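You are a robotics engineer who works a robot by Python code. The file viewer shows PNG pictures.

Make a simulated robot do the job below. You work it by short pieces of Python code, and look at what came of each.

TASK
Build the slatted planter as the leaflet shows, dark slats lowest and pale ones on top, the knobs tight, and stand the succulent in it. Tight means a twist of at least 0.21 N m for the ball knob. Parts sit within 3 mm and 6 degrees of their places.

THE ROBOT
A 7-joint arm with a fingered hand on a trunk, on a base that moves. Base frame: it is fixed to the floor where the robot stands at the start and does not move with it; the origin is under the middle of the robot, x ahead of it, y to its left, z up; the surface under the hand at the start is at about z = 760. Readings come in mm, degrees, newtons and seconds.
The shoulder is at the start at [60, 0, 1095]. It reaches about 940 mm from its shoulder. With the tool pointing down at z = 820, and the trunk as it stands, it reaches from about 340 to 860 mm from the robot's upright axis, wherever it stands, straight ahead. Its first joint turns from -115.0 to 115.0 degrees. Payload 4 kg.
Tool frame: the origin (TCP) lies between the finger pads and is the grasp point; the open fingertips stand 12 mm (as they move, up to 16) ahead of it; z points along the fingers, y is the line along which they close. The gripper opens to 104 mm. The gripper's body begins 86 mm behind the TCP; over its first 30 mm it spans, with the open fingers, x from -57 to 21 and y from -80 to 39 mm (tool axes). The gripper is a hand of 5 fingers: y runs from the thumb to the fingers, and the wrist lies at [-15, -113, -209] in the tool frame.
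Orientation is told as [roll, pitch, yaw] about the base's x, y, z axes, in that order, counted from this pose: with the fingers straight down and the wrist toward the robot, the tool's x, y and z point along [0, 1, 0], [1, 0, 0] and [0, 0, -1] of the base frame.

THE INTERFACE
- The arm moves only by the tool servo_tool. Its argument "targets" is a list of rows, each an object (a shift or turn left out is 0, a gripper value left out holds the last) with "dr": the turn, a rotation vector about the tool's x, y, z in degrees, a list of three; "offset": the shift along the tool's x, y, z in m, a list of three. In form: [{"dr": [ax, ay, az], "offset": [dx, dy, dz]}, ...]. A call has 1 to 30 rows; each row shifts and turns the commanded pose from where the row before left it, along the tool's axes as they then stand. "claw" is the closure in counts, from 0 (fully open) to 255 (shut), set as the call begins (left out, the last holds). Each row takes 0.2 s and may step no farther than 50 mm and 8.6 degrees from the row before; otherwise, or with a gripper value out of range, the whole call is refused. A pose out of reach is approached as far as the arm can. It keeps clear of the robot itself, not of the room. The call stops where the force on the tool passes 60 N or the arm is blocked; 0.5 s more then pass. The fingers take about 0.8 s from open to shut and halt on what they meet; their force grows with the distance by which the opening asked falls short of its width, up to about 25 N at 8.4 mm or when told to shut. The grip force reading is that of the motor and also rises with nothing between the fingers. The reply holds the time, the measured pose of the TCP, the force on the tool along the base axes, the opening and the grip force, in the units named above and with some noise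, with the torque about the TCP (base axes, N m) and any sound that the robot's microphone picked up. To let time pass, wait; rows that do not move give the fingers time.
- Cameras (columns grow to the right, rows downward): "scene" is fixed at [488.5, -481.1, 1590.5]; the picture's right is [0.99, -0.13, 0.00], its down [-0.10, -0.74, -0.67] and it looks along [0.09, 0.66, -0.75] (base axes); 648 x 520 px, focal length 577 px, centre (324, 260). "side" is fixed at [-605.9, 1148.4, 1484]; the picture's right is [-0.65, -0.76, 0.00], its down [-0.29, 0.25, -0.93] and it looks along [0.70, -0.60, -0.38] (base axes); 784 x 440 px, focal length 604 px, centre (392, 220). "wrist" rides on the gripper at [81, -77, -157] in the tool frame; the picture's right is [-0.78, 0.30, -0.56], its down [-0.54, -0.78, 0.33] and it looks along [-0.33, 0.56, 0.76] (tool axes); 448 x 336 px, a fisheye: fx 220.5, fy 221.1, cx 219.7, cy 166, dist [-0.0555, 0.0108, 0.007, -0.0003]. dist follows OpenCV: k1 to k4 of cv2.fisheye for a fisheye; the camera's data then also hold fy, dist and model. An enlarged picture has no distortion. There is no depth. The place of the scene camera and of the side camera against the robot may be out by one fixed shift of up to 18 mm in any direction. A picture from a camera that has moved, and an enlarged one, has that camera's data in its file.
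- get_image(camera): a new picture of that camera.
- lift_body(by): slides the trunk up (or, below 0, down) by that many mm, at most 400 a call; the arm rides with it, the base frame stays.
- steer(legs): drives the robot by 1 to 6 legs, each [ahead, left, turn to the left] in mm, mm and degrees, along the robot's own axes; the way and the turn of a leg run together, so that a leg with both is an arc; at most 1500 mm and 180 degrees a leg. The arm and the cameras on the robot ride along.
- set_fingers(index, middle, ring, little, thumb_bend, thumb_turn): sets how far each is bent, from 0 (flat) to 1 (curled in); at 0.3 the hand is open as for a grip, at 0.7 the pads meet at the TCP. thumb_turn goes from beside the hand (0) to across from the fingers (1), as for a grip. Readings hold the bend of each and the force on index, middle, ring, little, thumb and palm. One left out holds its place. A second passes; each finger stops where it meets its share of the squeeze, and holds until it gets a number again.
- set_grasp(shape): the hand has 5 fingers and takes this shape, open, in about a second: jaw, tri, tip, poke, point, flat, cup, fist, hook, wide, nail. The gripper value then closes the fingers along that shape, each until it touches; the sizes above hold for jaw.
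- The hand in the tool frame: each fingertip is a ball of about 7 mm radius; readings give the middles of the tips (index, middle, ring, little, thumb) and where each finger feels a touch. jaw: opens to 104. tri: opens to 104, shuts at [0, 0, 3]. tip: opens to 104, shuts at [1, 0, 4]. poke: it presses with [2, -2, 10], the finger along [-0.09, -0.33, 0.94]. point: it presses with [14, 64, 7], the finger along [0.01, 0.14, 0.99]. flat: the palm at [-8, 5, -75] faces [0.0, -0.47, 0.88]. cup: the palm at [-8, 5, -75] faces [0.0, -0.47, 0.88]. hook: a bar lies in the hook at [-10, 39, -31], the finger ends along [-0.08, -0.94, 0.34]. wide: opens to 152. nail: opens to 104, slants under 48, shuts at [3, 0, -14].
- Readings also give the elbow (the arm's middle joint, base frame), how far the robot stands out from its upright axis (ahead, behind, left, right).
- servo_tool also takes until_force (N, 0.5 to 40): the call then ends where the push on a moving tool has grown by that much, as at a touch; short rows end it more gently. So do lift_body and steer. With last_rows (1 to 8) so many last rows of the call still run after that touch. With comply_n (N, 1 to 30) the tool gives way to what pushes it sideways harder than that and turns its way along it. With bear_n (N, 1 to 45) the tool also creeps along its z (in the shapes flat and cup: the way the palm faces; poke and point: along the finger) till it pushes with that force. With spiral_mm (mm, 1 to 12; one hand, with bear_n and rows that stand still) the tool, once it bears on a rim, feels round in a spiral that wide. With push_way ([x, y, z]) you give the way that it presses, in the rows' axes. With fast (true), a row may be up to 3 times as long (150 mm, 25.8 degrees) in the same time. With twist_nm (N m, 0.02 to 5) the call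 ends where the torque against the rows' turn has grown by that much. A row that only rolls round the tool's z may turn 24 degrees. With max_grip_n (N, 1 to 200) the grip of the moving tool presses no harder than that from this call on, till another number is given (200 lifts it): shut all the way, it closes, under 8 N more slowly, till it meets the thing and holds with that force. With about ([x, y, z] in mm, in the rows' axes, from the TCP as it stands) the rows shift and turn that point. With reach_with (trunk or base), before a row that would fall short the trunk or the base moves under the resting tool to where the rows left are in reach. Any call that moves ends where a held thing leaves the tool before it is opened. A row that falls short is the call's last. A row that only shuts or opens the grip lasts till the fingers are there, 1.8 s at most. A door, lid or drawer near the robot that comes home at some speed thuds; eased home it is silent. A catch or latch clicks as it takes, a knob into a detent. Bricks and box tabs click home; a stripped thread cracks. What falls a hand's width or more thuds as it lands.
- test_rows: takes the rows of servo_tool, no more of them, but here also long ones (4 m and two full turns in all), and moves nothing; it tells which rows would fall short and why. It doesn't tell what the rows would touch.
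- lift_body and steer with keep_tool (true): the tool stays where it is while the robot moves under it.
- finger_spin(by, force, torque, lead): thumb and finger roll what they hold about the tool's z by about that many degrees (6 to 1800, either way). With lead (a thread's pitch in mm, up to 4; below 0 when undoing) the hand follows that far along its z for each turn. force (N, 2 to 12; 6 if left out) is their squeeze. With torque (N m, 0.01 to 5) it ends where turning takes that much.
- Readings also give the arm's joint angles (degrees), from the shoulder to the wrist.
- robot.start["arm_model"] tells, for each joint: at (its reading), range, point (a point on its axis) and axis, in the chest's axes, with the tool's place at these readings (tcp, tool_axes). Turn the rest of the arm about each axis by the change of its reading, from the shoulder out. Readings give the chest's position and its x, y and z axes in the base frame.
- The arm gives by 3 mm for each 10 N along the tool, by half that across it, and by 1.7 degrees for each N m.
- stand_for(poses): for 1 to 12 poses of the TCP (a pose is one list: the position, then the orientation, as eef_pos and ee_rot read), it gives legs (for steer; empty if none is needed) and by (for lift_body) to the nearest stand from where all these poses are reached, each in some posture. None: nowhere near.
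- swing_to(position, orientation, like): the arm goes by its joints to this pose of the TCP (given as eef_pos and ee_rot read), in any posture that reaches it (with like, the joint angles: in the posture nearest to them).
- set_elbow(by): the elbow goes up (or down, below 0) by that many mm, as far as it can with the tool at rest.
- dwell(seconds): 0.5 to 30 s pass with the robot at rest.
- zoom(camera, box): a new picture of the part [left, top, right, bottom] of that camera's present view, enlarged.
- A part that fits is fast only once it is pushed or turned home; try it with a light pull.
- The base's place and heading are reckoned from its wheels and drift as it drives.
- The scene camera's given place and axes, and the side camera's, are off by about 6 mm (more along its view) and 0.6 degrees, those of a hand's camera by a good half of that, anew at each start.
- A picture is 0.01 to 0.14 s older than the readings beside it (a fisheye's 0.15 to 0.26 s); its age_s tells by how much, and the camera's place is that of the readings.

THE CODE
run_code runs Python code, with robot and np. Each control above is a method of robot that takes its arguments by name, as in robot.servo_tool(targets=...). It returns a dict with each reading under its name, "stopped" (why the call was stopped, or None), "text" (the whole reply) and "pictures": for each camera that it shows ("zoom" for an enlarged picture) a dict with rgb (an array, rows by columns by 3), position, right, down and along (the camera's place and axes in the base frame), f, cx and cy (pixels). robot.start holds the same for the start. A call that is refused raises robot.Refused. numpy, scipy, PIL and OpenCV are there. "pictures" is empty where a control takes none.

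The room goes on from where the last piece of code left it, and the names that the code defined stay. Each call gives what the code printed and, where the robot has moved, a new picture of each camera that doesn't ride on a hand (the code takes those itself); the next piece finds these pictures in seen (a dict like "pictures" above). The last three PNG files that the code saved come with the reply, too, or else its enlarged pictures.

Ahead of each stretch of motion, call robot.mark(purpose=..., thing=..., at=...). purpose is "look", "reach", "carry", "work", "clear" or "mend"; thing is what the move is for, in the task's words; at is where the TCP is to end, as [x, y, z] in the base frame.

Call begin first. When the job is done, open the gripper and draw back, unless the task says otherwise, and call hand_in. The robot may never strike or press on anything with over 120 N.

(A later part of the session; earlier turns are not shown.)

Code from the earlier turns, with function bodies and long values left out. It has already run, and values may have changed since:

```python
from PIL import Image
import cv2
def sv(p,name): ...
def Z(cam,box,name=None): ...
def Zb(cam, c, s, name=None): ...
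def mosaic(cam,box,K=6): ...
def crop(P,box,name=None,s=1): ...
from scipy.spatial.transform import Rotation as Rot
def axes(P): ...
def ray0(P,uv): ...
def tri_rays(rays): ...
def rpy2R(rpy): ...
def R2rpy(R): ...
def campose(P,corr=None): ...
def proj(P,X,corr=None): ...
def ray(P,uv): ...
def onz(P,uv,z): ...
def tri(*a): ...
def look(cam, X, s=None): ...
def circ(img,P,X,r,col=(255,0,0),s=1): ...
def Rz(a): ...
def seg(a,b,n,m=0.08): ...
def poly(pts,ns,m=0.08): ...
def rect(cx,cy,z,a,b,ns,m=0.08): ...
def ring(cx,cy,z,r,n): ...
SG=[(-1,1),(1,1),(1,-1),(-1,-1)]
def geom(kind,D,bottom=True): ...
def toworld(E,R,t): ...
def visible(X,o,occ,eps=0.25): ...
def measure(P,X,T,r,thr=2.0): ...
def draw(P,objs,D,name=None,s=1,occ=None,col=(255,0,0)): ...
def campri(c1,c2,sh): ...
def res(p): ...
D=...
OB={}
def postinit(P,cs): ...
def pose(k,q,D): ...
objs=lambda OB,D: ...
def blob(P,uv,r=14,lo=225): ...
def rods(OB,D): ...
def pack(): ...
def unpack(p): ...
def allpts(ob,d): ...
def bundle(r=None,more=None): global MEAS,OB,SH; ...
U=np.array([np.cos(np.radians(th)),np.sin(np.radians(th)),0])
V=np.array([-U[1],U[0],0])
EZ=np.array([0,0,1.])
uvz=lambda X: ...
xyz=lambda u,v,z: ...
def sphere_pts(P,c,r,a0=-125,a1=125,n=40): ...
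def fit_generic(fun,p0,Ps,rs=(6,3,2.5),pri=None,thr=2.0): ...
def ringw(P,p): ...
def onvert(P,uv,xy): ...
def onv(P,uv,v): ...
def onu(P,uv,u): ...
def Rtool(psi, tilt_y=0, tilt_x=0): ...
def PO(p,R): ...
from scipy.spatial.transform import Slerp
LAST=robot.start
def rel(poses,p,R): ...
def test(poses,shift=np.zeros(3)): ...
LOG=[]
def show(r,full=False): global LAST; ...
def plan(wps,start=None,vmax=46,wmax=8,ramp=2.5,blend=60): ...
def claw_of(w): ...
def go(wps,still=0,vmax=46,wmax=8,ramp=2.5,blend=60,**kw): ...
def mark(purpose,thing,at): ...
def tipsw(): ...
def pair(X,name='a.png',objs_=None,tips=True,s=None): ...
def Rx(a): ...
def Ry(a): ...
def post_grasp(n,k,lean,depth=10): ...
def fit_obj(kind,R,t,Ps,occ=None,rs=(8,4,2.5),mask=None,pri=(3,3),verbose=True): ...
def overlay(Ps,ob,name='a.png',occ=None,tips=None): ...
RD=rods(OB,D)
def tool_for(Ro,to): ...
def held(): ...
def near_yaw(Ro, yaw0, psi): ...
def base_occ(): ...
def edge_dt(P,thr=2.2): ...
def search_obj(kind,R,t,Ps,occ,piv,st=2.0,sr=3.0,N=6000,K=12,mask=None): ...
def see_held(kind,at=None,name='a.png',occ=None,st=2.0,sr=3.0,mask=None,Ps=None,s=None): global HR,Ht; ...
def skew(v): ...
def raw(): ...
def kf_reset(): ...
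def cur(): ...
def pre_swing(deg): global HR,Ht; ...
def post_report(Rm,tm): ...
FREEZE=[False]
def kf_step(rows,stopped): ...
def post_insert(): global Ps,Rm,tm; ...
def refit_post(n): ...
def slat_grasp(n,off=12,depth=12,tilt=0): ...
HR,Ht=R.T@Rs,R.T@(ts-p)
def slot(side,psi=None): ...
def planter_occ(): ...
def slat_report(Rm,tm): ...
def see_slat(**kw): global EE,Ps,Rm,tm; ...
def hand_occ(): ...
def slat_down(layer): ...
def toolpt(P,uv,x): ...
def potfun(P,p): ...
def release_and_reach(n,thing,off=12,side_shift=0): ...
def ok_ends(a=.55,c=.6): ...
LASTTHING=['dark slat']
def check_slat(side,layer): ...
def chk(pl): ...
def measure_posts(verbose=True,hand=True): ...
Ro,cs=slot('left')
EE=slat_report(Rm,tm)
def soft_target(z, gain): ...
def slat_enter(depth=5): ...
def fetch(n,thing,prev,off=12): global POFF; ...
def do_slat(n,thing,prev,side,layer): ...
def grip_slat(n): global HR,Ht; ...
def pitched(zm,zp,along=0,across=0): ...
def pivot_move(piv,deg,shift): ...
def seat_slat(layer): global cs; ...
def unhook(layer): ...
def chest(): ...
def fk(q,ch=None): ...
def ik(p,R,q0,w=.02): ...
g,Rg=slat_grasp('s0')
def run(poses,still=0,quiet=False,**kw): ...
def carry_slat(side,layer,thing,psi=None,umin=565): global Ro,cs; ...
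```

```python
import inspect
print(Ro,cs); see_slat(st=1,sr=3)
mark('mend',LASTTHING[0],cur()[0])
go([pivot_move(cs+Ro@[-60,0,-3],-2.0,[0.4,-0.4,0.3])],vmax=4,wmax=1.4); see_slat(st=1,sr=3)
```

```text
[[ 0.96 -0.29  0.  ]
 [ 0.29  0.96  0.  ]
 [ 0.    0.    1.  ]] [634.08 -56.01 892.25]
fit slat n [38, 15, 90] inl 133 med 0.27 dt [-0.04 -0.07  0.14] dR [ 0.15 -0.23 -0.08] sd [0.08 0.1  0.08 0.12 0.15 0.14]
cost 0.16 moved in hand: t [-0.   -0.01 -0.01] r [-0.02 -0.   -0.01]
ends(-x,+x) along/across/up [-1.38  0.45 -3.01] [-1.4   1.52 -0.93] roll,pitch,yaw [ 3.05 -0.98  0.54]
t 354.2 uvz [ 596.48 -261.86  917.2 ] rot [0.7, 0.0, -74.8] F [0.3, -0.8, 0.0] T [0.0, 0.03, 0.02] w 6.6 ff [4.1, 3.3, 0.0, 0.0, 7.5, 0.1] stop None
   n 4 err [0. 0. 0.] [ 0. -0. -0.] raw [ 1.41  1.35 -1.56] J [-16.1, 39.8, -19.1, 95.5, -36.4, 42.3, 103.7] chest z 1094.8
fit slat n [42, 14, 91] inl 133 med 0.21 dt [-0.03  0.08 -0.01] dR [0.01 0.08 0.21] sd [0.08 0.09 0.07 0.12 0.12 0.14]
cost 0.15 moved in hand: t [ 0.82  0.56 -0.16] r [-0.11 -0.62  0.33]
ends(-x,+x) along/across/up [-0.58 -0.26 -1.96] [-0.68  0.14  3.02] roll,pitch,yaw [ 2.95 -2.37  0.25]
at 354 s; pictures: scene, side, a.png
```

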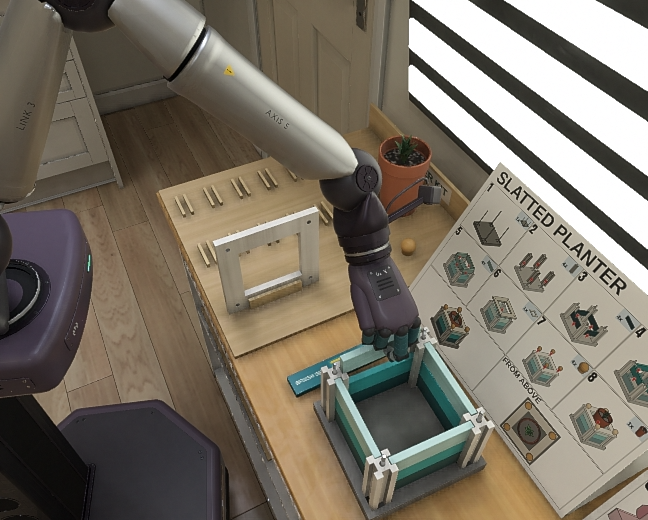

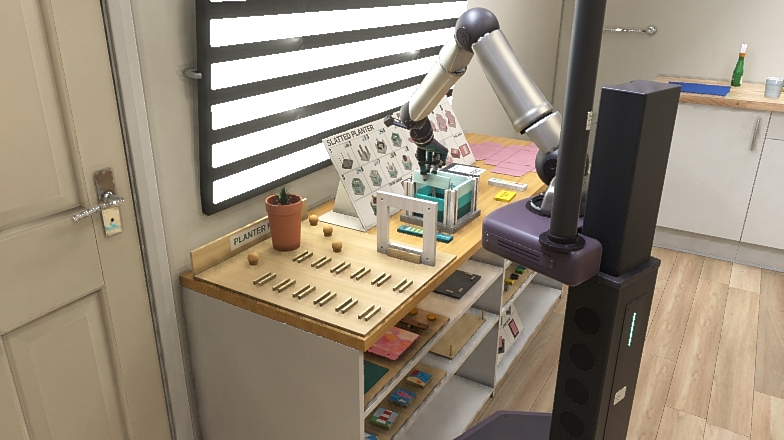

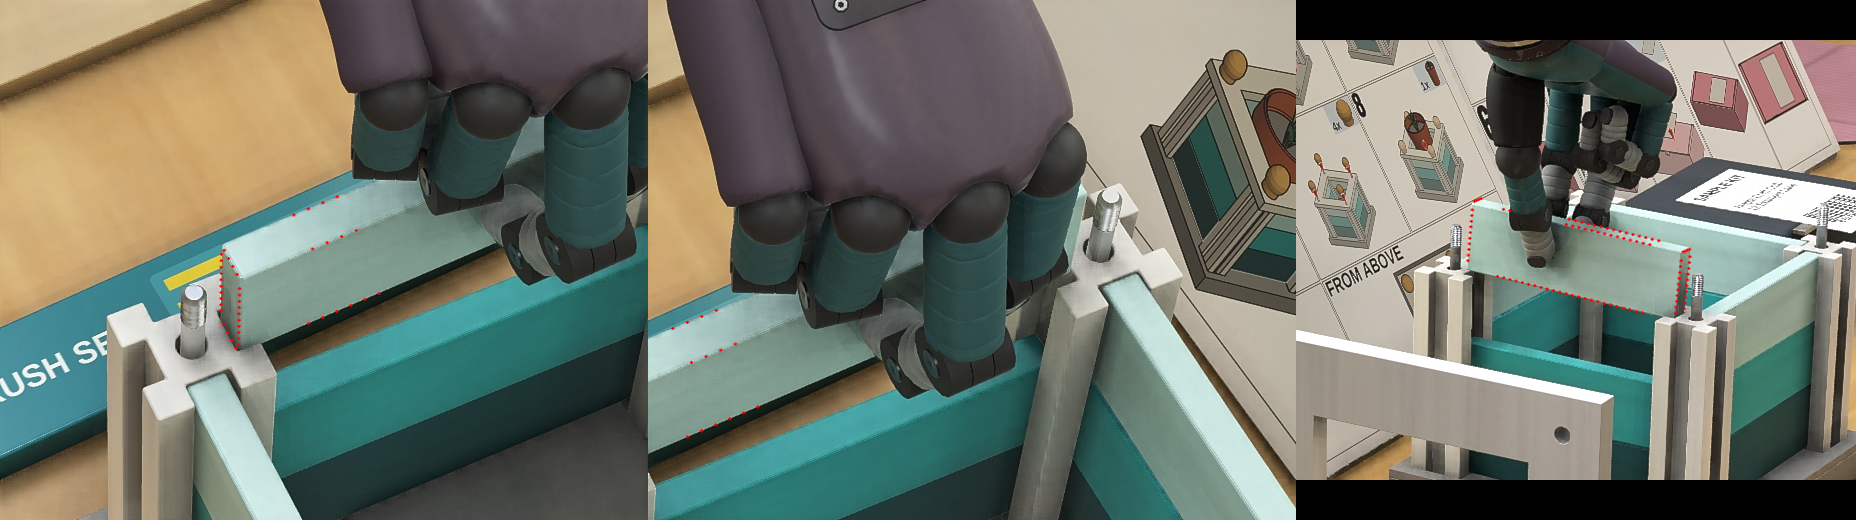

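```python
mark('carry',LASTTHING[0],tool_for(Ro,np.r_[cs[:2],784+35.7*3])[0])
go([pitched(-3.5,1.8,-0.4,0)],vmax=4,wmax=1.4); see_slat(st=1,sr=3)
```

```text
t 355.6 uvz [ 595.64 -260.62  916.4 ] rot [1.1, -2.5, -75.2] F [-0.4, 0.7, -0.2] T [-0.03, -0.02, 0.03] w 5.8 ff [3.8, 3.4, 0.0, 0.0, 7.5, 0.0] stop None
   n 5 err [0. 0. 0.] [-0. -0. -0.] raw [ 0.46  0.94 -1.21] J [-18.9, 40.6, -21.2, 96.3, -38.6, 42.2, 107.5] chest z 1094.8
fit slat n [39, 15, 91] inl 129 med 0.3 dt [-0.21  0.25  0.09] dR [-0.23 -0.14  0.53] sd [0.08 0.1  0.07 0.16 0.12 0.14]
cost 0.17 moved in hand: t [-0.59 -0.67  0.52] r [-0.72 -0.52  0.56]
ends(-x,+x) along/across/up [-1.24  0.81 -3.54] [-1.32 -0.38  0.7 ] roll,pitch,yaw [-0.7  -2.02 -0.58]
at 356 s; pictures: scene, side, a.png
```

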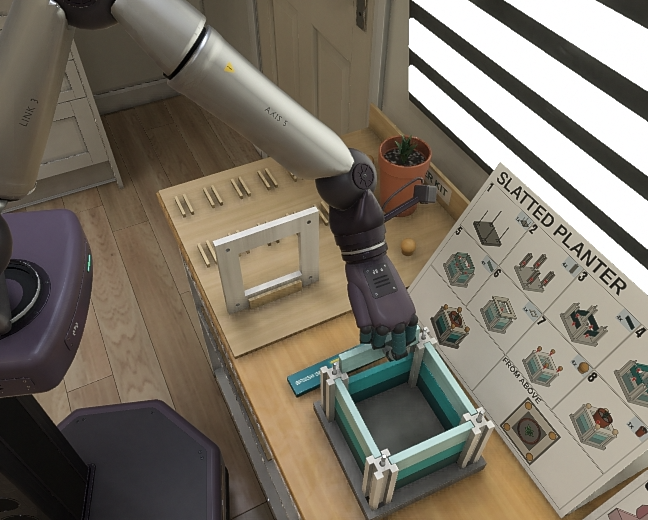

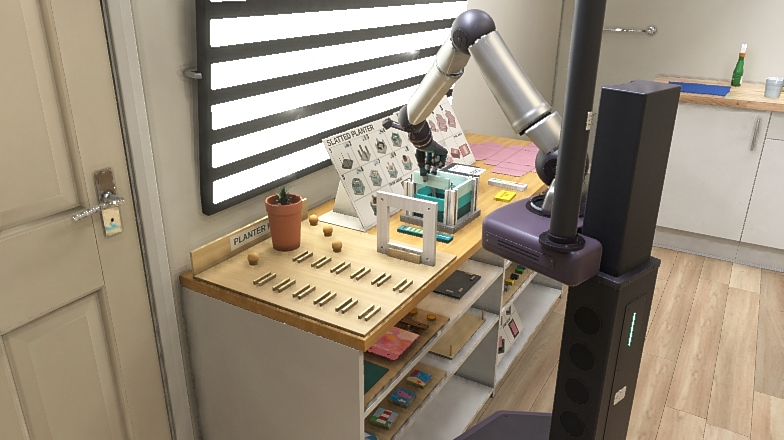

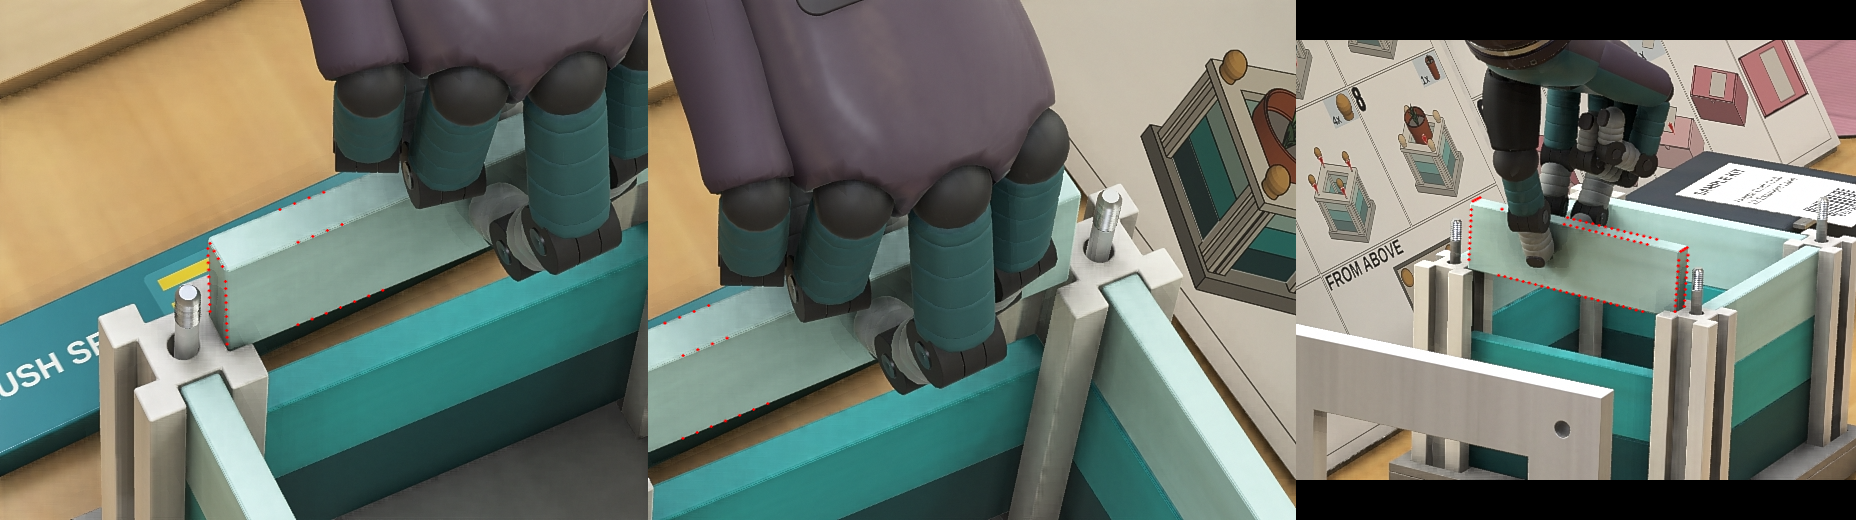

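```python
r=run([pivot_move(cs+Ro@[-60,0,-3.5],a,[0.3*a/2.2,0,-0.7*a/2.2]) for a in(.6,1.2,1.7,2.2)],until_force=2); see_slat(st=1,sr=3)
```

```text
t 356.7 uvz [ 595.99 -260.53  912.2 ] rot [-1.2, -3.0, -75.0] F [0.0, -0.3, 0.5] T [-0.01, 0.04, 0.02] w 5.7 ff [3.9, 3.5, 0.0, 0.0, 7.5, 0.0] stop None
   n 4 err [0. 0. 0.] [ 0.  0. -0.] raw [-0.54  0.76 -1.88] J [-18.7, 42.0, -20.6, 94.5, -38.1, 44.4, 106.0] chest z 1094.8
fit slat n [39, 15, 91] inl 139 med 0.24 dt [-0.08  0.11  0.09] dR [-0.27 -0.07  0.11] sd [0.09 0.11 0.07 0.18 0.13 0.15]
cost 0.15 moved in hand: t [ 0.02 -0.18 -0.1 ] r [-0.37  0.03 -0.49]
ends(-x,+x) along/across/up [-0.91  0.25 -4.09] [-0.91  0.1  -4.47] roll,pitch,yaw [-1.08  0.18 -0.07]
at 357 s; pictures: scene, side, a.png
```

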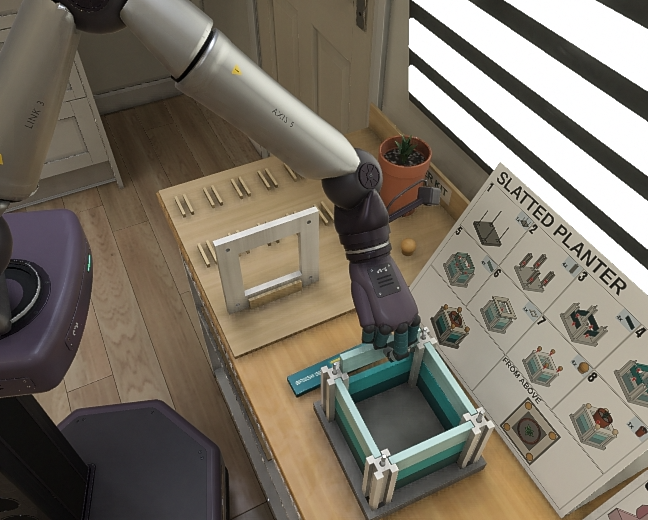

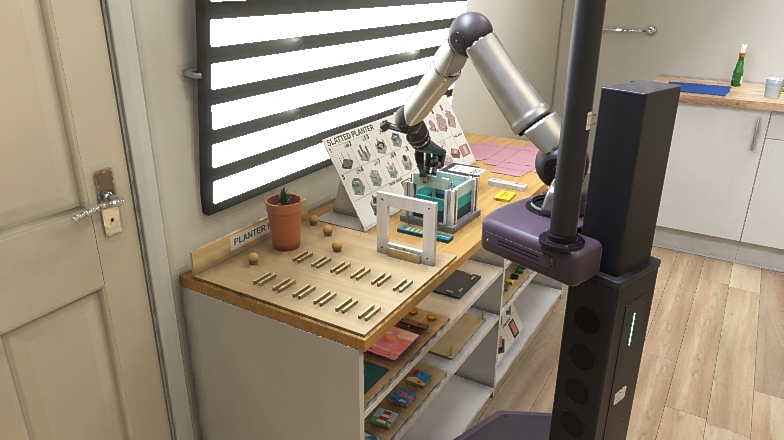

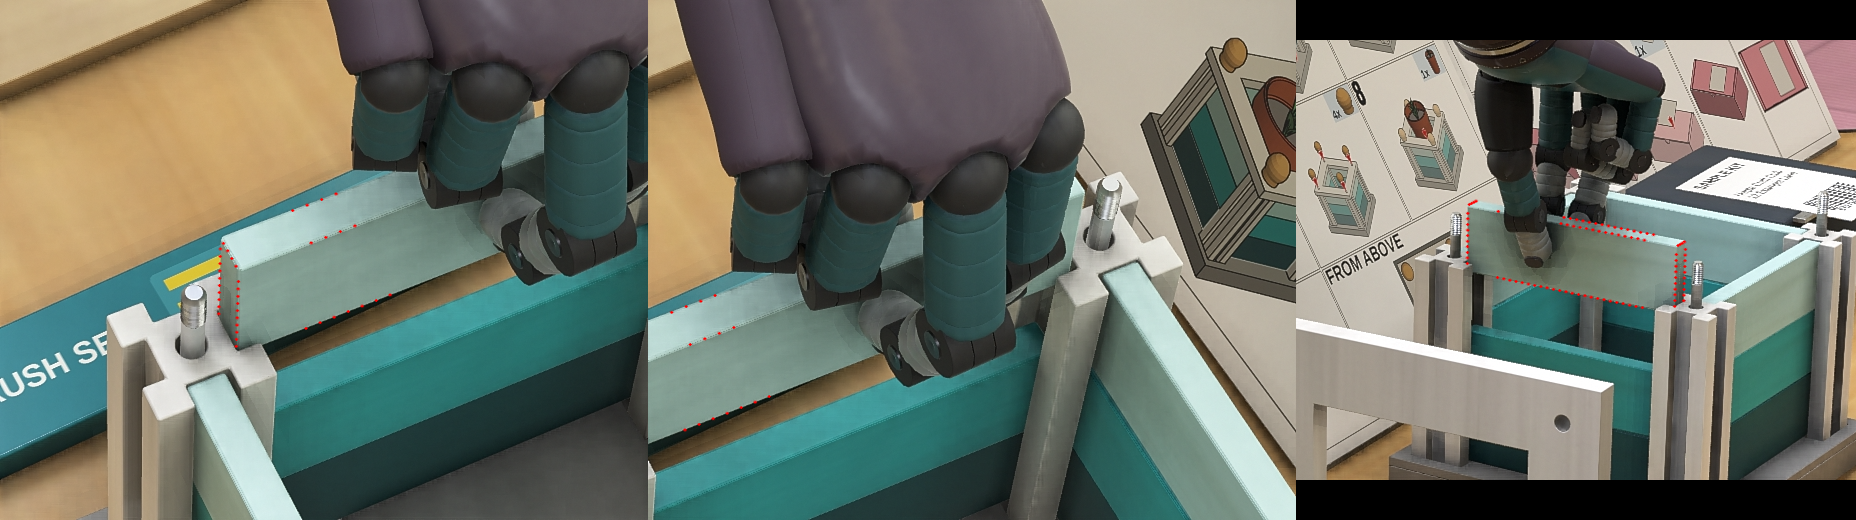

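```python
slat_down(2)
see_slat(st=1,sr=2)
```

```text
t 358.5 uvz [ 597.31 -260.98  882.9 ] rot [-1.0, -1.8, -75.0] F [-0.2, -0.8, -0.3] T [-0.01, 0.02, -0.03] w 5.7 ff [4.0, 3.5, 0.0, 0.0, 7.5, 0.0] stop None
   n 4 err [0. 0. 0.] [ 0. -0. -0.] raw [-0.12  1.14 -2.6 ] J [-18.0, 45.4, -20.5, 94.4, -37.6, 41.1, 107.4] chest z 1094.8
t 359.9 uvz [ 597.71 -262.6   880.7 ] rot [-1.0, -1.8, -75.0] F [-0.6, 0.1, 0.4] T [-0.02, -0.04, 0.01] w 5.8 ff [3.8, 3.8, 0.0, 0.0, 7.8, 0.0] stop stopped in row 4: the force on the tool changed by as much as was asked; the commanded pose now lies on the row's line, as far along as the tool got
   n 5 err [ 0.41 -0.13  5.68] [-0.02  0.06  0.01] raw [ 0.78 -0.26  5.7 ] J [-18.1, 45.7, -20.7, 94.5, -37.6, 40.7, 107.6] chest z 1094.7
bottom by reckoning -0.8024767986673851
fit slat n [19, 15, 62] inl 80 med 0.39 dt [-0.17 -0.3  -0.03] dR [ 0.11  0.21 -0.23] sd [0.11 0.21 0.11 0.18 0.19 0.32]
cost 0.18 moved in hand: t [-1.02  0.72 -1.77] r [0.39 0.19 0.41]
ends(-x,+x) along/across/up [ -0.55  -0.23 -36.  ] [ -0.56  -1.05 -35.69] roll,pitch,yaw [ 0.38 -0.15 -0.39]
at 360 s; pictures: scene, side, a.png
```

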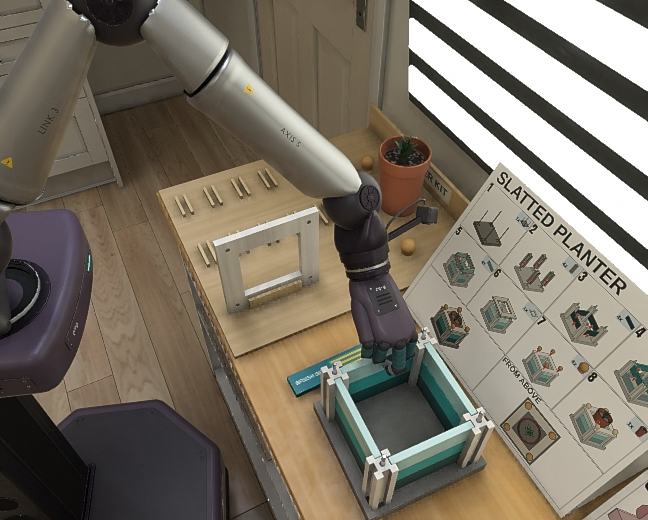

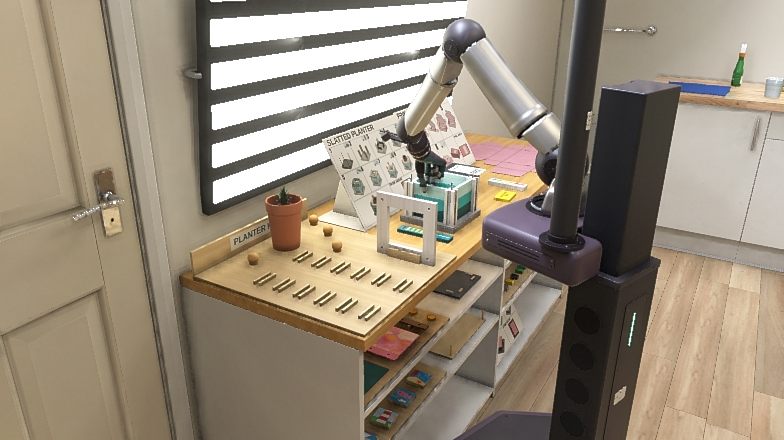

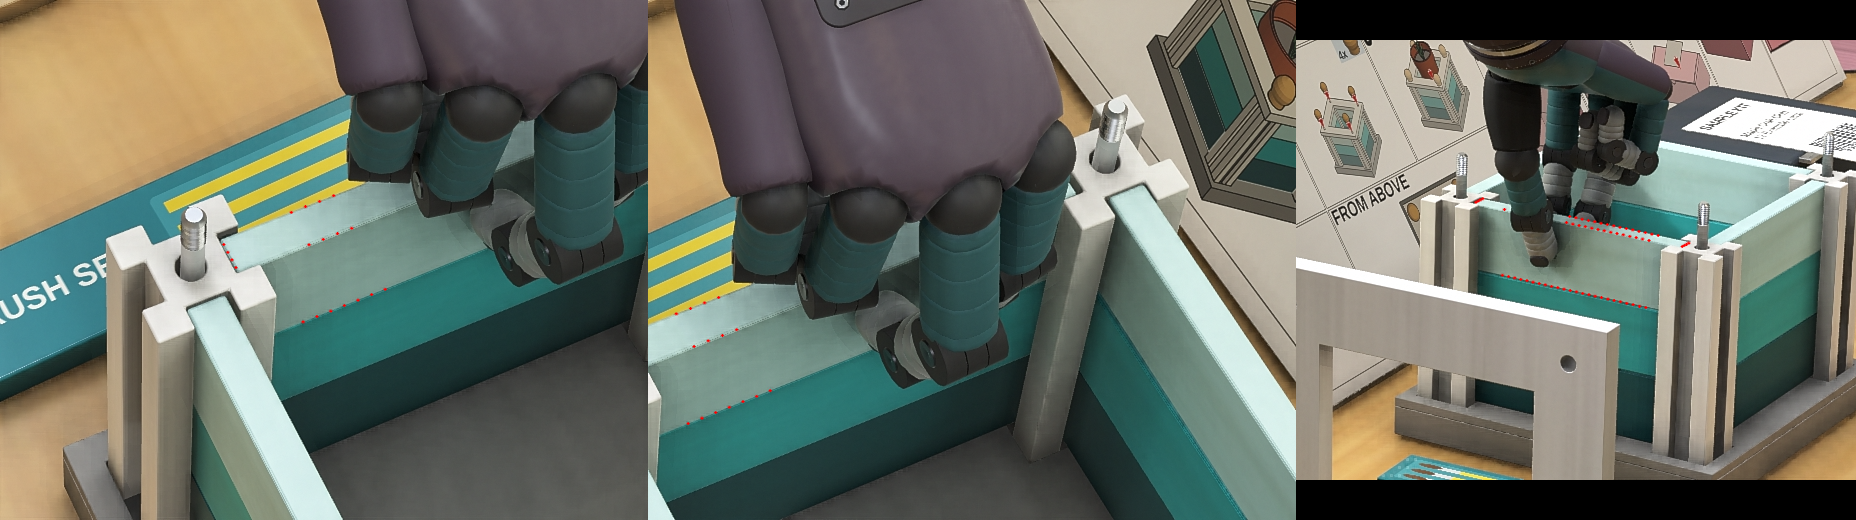

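```python
seenw=set()
for r in LOG:
    if 'fingertips' in r and r.get('shape') in('tri','tip','jaw'):
        k=(r['shape'],int(r['width']//5))
        if k not in seenw: seenw.add(k); print(r['shape'],r['width'],np.array(r['fingertips'])[[0,1,4]].tolist(),r['finger forces'])
Rf,tf=pose('frame',OB['frame'][1],D); print(Rf,tf,uvz(tf))
Rg=np.array([np.cross(-EZ,V),-EZ,V]).T; print(Rg, np.linalg.det(Rg))
pg=tf+[0,0,(D['fS']+D['fw'])/4]
q0=np.array(LAST['joint angles'])
p,R=cur()
q=q0
for s in np.linspace(0,1,9):
    Rs=Slerp([0,1],Rot.from_matrix([R,Rg]))(s).as_matrix(); ps=p+(pg-p)*s+[0,0,90*np.sin(np.pi*s)]
    q,e=ik(ps,Rs,q); print(round(s,2),q.round(0),round(e,2),uvz(fk(q)[2][3]),uvz(fk(q)[2][5]))
```

```text
jaw 103.6 [[6.3, 58.3, 3.2], [-11.4, 58.5, 4.1], [0.0, -59.2, 1.9]] [0.0, 0.0, 0.0, 0.1, 0.1, 0.0]
tip 103.3 [[0.8, 58.9, 3.5], [-8.8, -4.7, -42.4], [0.0, -59.2, 1.9]] [0.1, 0.1, 0.1, 0.1, 0.1, 0.0]
tip 41.4 [[0.3, 27.7, 5.0], [-8.5, -2.5, -47.1], [0.4, -28.3, 3.2]] [0.0, 0.0, 0.1, 0.1, 0.0, 0.0]
tip 18.0 [[0.6, 13.2, 3.1], [-8.5, -3.6, -49.9], [-0.1, -15.3, 3.0]] [9.8, 0.0, 0.0, 0.0, 12.3, 0.0]
tip 34.1 [[0.4, 24.7, 4.6], [-9.0, -4.0, -47.3], [-0.1, -26.6, 2.9]] [0.1, 0.1, 0.1, 0.0, 0.1, 0.0]
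tip 20.2 [[1.5, 15.2, 2.7], [-8.9, -3.6, -55.6], [-0.2, -14.0, 1.8]] [10.0, 0.0, 0.0, 0.0, 13.9, 0.0]
tri 100.1 [[9.4, 58.0, 3.5], [-9.4, 52.9, 5.4], [-0.5, -58.6, 2.8]] [0.0, 0.0, 0.0, 0.0, 0.0, 0.0]
tri 27.0 [[9.2, 20.7, 3.6], [-8.6, 20.1, 4.2], [1.1, -20.2, 3.0]] [0.0, 0.1, 0.1, 0.1, 0.1, 0.1]
tri 4.5 [[8.3, 8.7, 4.4], [-9.7, 9.2, 4.1], [0.4, -9.9, 2.8]] [8.6, 6.4, 0.0, 0.0, 14.2, 0.0]
tri 5.1 [[8.5, 9.2, 3.3], [-8.5, 9.7, 3.9], [0.4, -9.9, 2.8]] [8.7, 6.4, 0.1, 0.0, 15.2, 0.1]
[[ 0.95 -0.    0.32]
 [ 0.32  0.   -0.95]
 [ 0.    1.    0.  ]] [494.07 168.03 858.07] [521.86  -0.61 858.07]
[[ 0.95 -0.   -0.32]
 [ 0.32 -0.    0.95]
 [-0.   -1.    0.  ]] 1.0
0.0 [-18.  46. -21.  94. -37.  41. 107.] 0.0 [ 385.83  -16.63 1338.4 ] [ 594.01 -141.93 1086.5 ]
0.12 [-11.  37. -12.  95. -27.  46.  94.] 0.01 [ 341.34  -42.58 1375.57] [ 582.26 -152.55 1146.76]
0.25 [ -4.  31.  -6.  95. -16.  52.  82.] 0.0 [ 306.58  -59.17 1396.01] [ 570.61 -166.25 1192.75]
0.38 [ 2. 27. -1. 95. -5. 58. 73.] 0.0 [ 284.24  -70.52 1405.81] [ 559.14 -181.17 1219.59]
0.5 [ 7. 26.  3. 96.  5. 62. 66.] 0.0 [ 273.18  -81.45 1408.69] [ 547.93 -195.41 1224.26]
0.62 [12. 27.  7. 98. 15. 65. 59.] 0.0 [ 272.08  -95.71 1405.72] [ 537.06 -207.09 1206.04]
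0.75 [ 16.  31.  10. 101.  24.  65.  52.] 0.0 [ 280.46 -116.57 1395.45] [ 526.58 -214.42 1166.67]
0.88 [ 20.  37.  14. 104.  31.  64.  45.] 0.0 [ 297.59 -146.22 1374.19] [ 516.53 -215.81 1110.16]
1.0 [ 23.  46.  18. 105.  37.  64.  36.] 0.0 [ 320.63 -183.02 1337.35] [ 506.94 -209.9  1042.29]
at 360 s; pictures: none, as the robot has not moved
```

```python
def boxpts(b,n=6):
    g=np.stack(np.meshgrid(*[np.linspace(b[i],b[i+3],n) for i in range(3)]),-1).reshape(-1,3); return g
def bdist(X,R,t,B):
    Y=(X-t)@R; d=np.maximum(np.maximum(B[None,:,:3]-Y[:,None],Y[:,None]-B[None,:,3:]),0); return np.linalg.norm(d,axis=2).min()
PC=np.array([653.84,-123.37,784.]); RP=Rz(16.51)
PLB=np.array([[-88,-88,-14,88,88,108.5]]+[[i*69.85-4,j*69.85-4,0,i*69.85+4,j*69.85+4,131.5] for i,j in SG],float)
HB=np.vstack([boxpts([-58,-55,-129,24,45,-25]),boxpts([-18,-48,-30,18,55,12]),boxpts([-60,-160,-260,30,-30,-120]),boxpts([65,-104,-186,105,-64,-146],3)])
Rg=Rf@np.array([[1,0,0],[0,-1,0],[0,0,-1.]]); print(Rg)
pg=tf+[0,0,(D['fS']+D['fw'])/4]-Rg[:,2]*3.0
p,R=cur()
Rmid=Slerp([0,1],Rot.from_matrix([R,Rg]))(.6).as_matrix()
wps=[(p+[0,0,62],R,30),(xyz(550,-130,975),Rmid,80),(pg-Rg[:,2]*42,Rg)]
pl=plan(wps)
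for a,b in pl: X=a+HB@b.T; print(uvz(a).round(0),round(bdist(X,RP,PC,PLB),1),round(bdist(X,Rf,tf,geom('frame',D)[1]),1))
print(chk(pl))
```

```text
[[ 0.95  0.   -0.32]
 [ 0.32 -0.    0.95]
 [ 0.   -1.   -0.  ]]
[ 597. -262.  889.] 0.0 106.6
[ 597. -262.  914.] 9.2 122.3
[ 594. -252.  941.] 35.2 145.8
[ 588. -237.  949.] 35.8 171.0
[ 582. -219.  953.] 33.5 162.3
[ 575. -201.  958.] 31.6 146.0
[ 569. -183.  962.] 34.0 131.9
[ 563. -165.  964.] 47.5 120.4
[ 557. -149.  965.] 57.1 111.0
[ 551. -133.  965.] 65.4 102.2
[ 544. -112.  961.] 62.1 88.4
[538. -93. 954.] 47.7 71.9
[532. -75. 945.] 43.2 55.3
[526. -59. 936.] 46.6 39.7
[523. -49. 931.] 50.3 30.2
[522. -46. 929.] 43.5 27.1
True
at 360 s; pictures: scene, side
```

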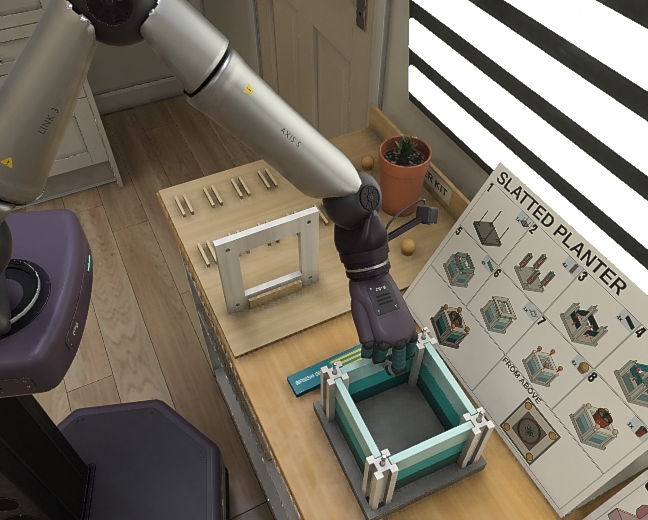

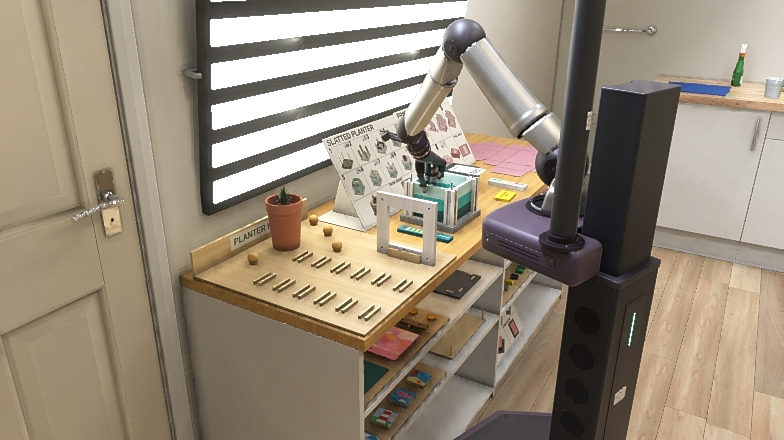

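```python
mark('clear',LASTTHING[0],cur()[0]); run([],still=1,claw=claw_of(60))
FREEZE[0]=False; kf_reset()
LASTTHING[0]='frame'; mark('reach','frame',pg)
p,R=cur(); wps=[(p+[0,0,62],R,30),(xyz(550,-130,975),Rmid,80),(pg-Rg[:,2]*30,Rg)]
go(wps)
check_slat('left',2)
Ps=pair(pg,objs_=[('frame',Rf,tf)],tips=[0,1,4],s=160)
```

```text
t 361.6 uvz [ 597.71 -262.6   880.8 ] rot [-1.0, -1.8, -75.1] F [-0.1, -0.3, 0.0] T [0.01, 0.01, 0.01] w 61.1 ff [0.0, 0.0, 0.1, 0.0, 0.0, 0.0] stop None
t 366.1 uvz [520.57 -33.28 927.9 ] rot [83.3, 89.6, 12.0] F [0.0, 0.3, 0.6] T [0.01, 0.02, 0.01] w 61.0 ff [0.0, 0.0, 0.1, 0.1, 0.0, 0.1] stop None
   n 16 err [-0.81 -0.05 -0.75] [ 0.04 -0.23 -0.03] raw [-1.29 -0.09 -1.01] J [27.6, 47.3, 18.6, 102.6, 33.7, 66.2, 36.3] chest z 1094.9
left 2 off [-0.57 -0.44  0.69] rot [0.22 0.09 0.01]
at 366 s; pictures: scene, side, a.png
```

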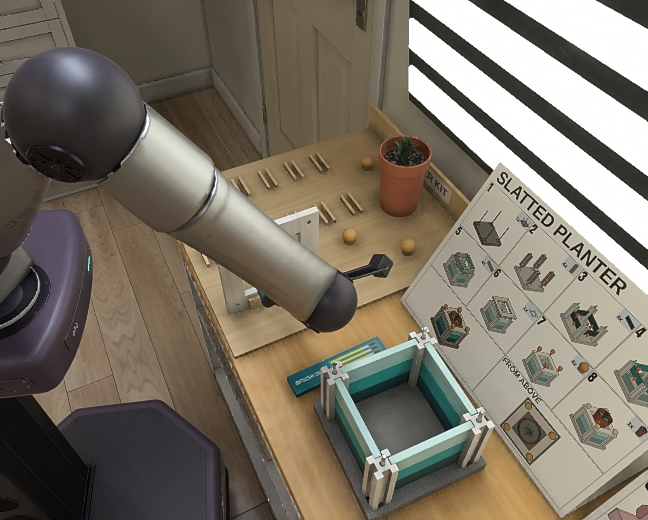

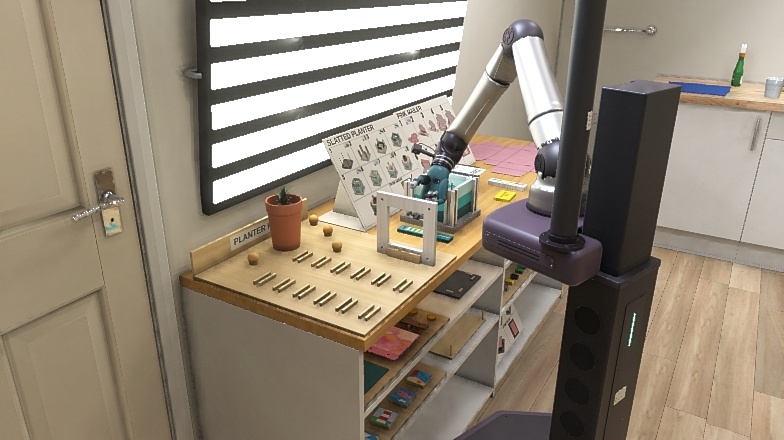

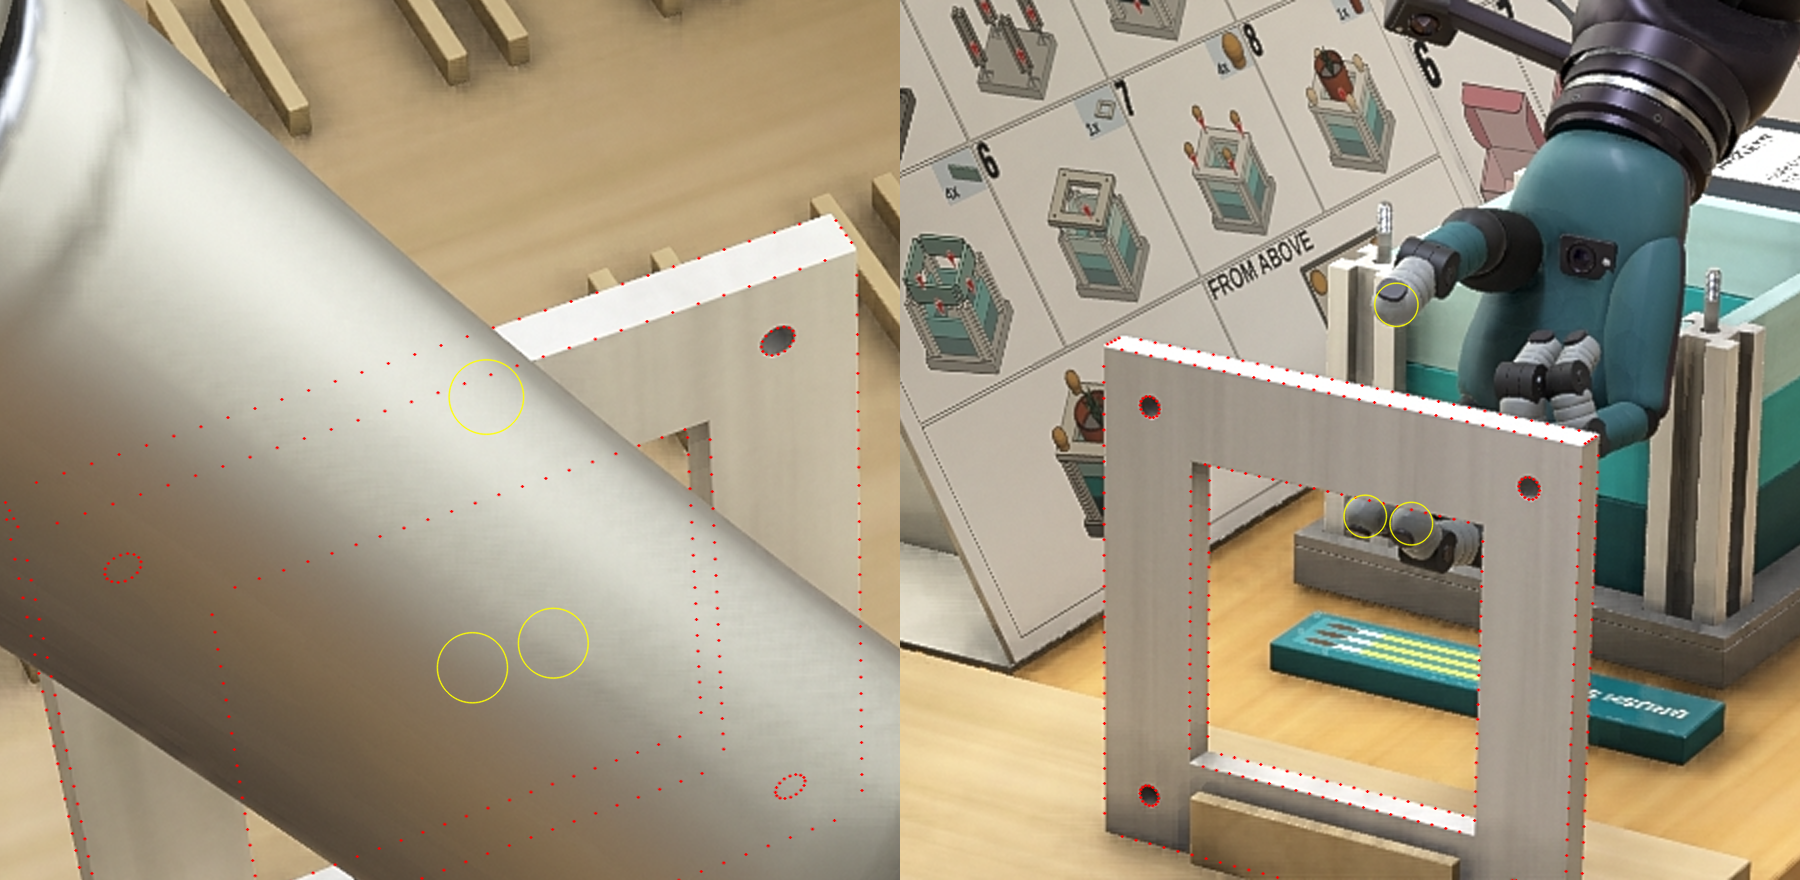

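```python
print(RD)
Rb,tb=pose('base',OB['base'][1],D); print(tb, OB['base'])
ims=[]
for k in 'ABCD':
    X=np.r_[np.array(RD[k])[:2],905.] if isinstance(RD,dict) else np.r_[np.array(RD['ABCD'.index(k)])[:2],905.]
    row=[]
    for cam in('scene','side'):
        P=look(cam,X); im=cv2.resize(P['rgb'],None,fx=3,fy=3,interpolation=cv2.INTER_CUBIC)
        for z,r in((915.5,2.0),(914.3,3.0),(892.25,3.6)):
            a=np.linspace(0,2*np.pi,13)[:-1]; Y=np.c_[X[0]+r*np.cos(a),X[1]+r*np.sin(a),0*a+z]
            for q in proj(P,Y): cv2.circle(im,(int(round(q[0]*3+1)),int(round(q[1]*3+1))),1,(255,0,0),-1)
        c=(proj(P,X)[0]*3).astype(int); row.append(im[c[1]-200:c[1]+200,c[0]-170:c[0]+170])
    ims.append(np.vstack(row))
Image.fromarray(np.hstack(ims)).save('a.png')
```

```text
[[ 567.03  -76.25  915.51]
 [ 700.97  -36.56  915.51]
 [ 740.65 -170.5   915.51]
 [ 606.72 -210.18  915.51]]
[ 653.84 -123.37  784.01] ['base', array([ 653.84, -123.37,   16.51])]
at 366 s; pictures: a.png
```

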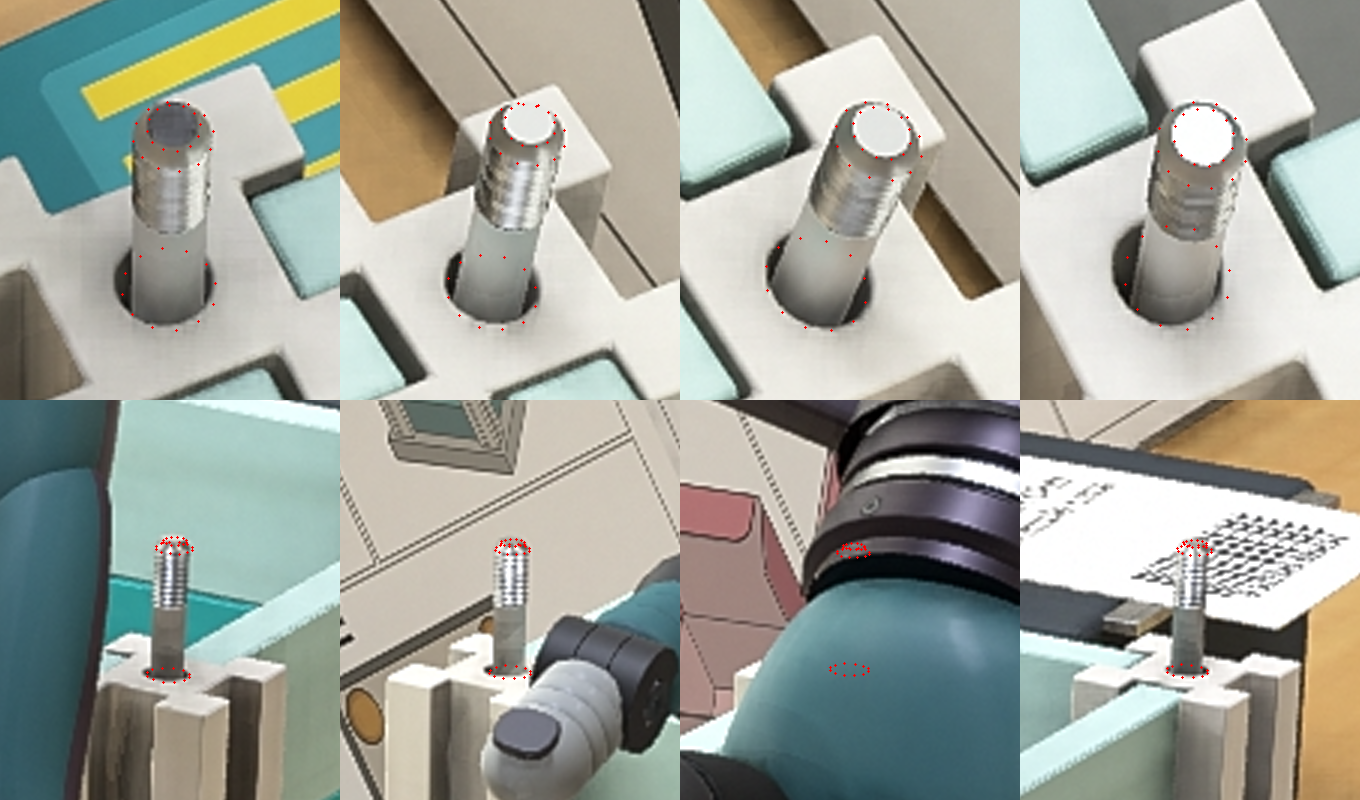

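```python
go([(pg,Rg)],vmax=16)
r=run([],still=4,claw=255,max_grip_n=14); print(r['fingertips'],r['touch'])
p,R=cur(); HR=R.T@Rf; Ht=R.T@(tf-p); print(Ht)
R1,t1,Ps=see_held('frame',at=[0,30,0.],s=170,st=1.5,sr=1.5); print(t1-tf,Rot.from_matrix(R1@Rf.T).as_rotvec(degrees=True))
```

```text
t 367.5 uvz [522.3   -3.44 929.2 ] rot [-136.2, 89.7, 152.6] F [0.0, 0.1, 0.9] T [0.03, 0.01, 0.02] w 61.0 ff [0.0, 0.0, 0.0, 0.0, 0.0, 0.0] stop None
   n 5 err [0.15 0.11 0.21] [0.05 0.09 0.  ] raw [0.36 0.31 0.29] J [25.5, 46.7, 20.0, 105.0, 35.6, 63.5, 37.5] chest z 1094.9
t 369.6 uvz [522.36  -3.56 929.1 ] rot [-128.7, 89.7, 160.0] F [0.2, 0.6, -0.5] T [-0.02, 0.01, 0.0] w 27.7 ff [7.8, 6.6, 0.1, 0.0, 13.1, 0.0] stop None
[[8.4, 21.1, 3.8], [-8.6, 20.9, 3.9], [-25.7, -7.0, -62.0], [-36.2, -8.1, -67.6], [0.1, -21.7, 2.8]] [[8.5, 17.3, 4.1], [-8.9, 16.9, 3.9], None, None, [0.8, -16.9, 2.4]]
[-0.08 71.06  2.85]
fit frame n [116, 354] inl 451 med 0.18 dt [ 0.05  0.05 -0.01] dR [0.09 0.01 0.  ] sd [0.04 0.05 0.05 0.05 0.03 0.05]
cost 0.24 moved in hand: t [ 0.72 -1.12  0.2 ] r [ 0.41  0.03 -0.44]
[0.62 0.43 1.12] [ 0.53 -0.29 -0.03]
at 370 s; pictures: scene, side, a.png
```

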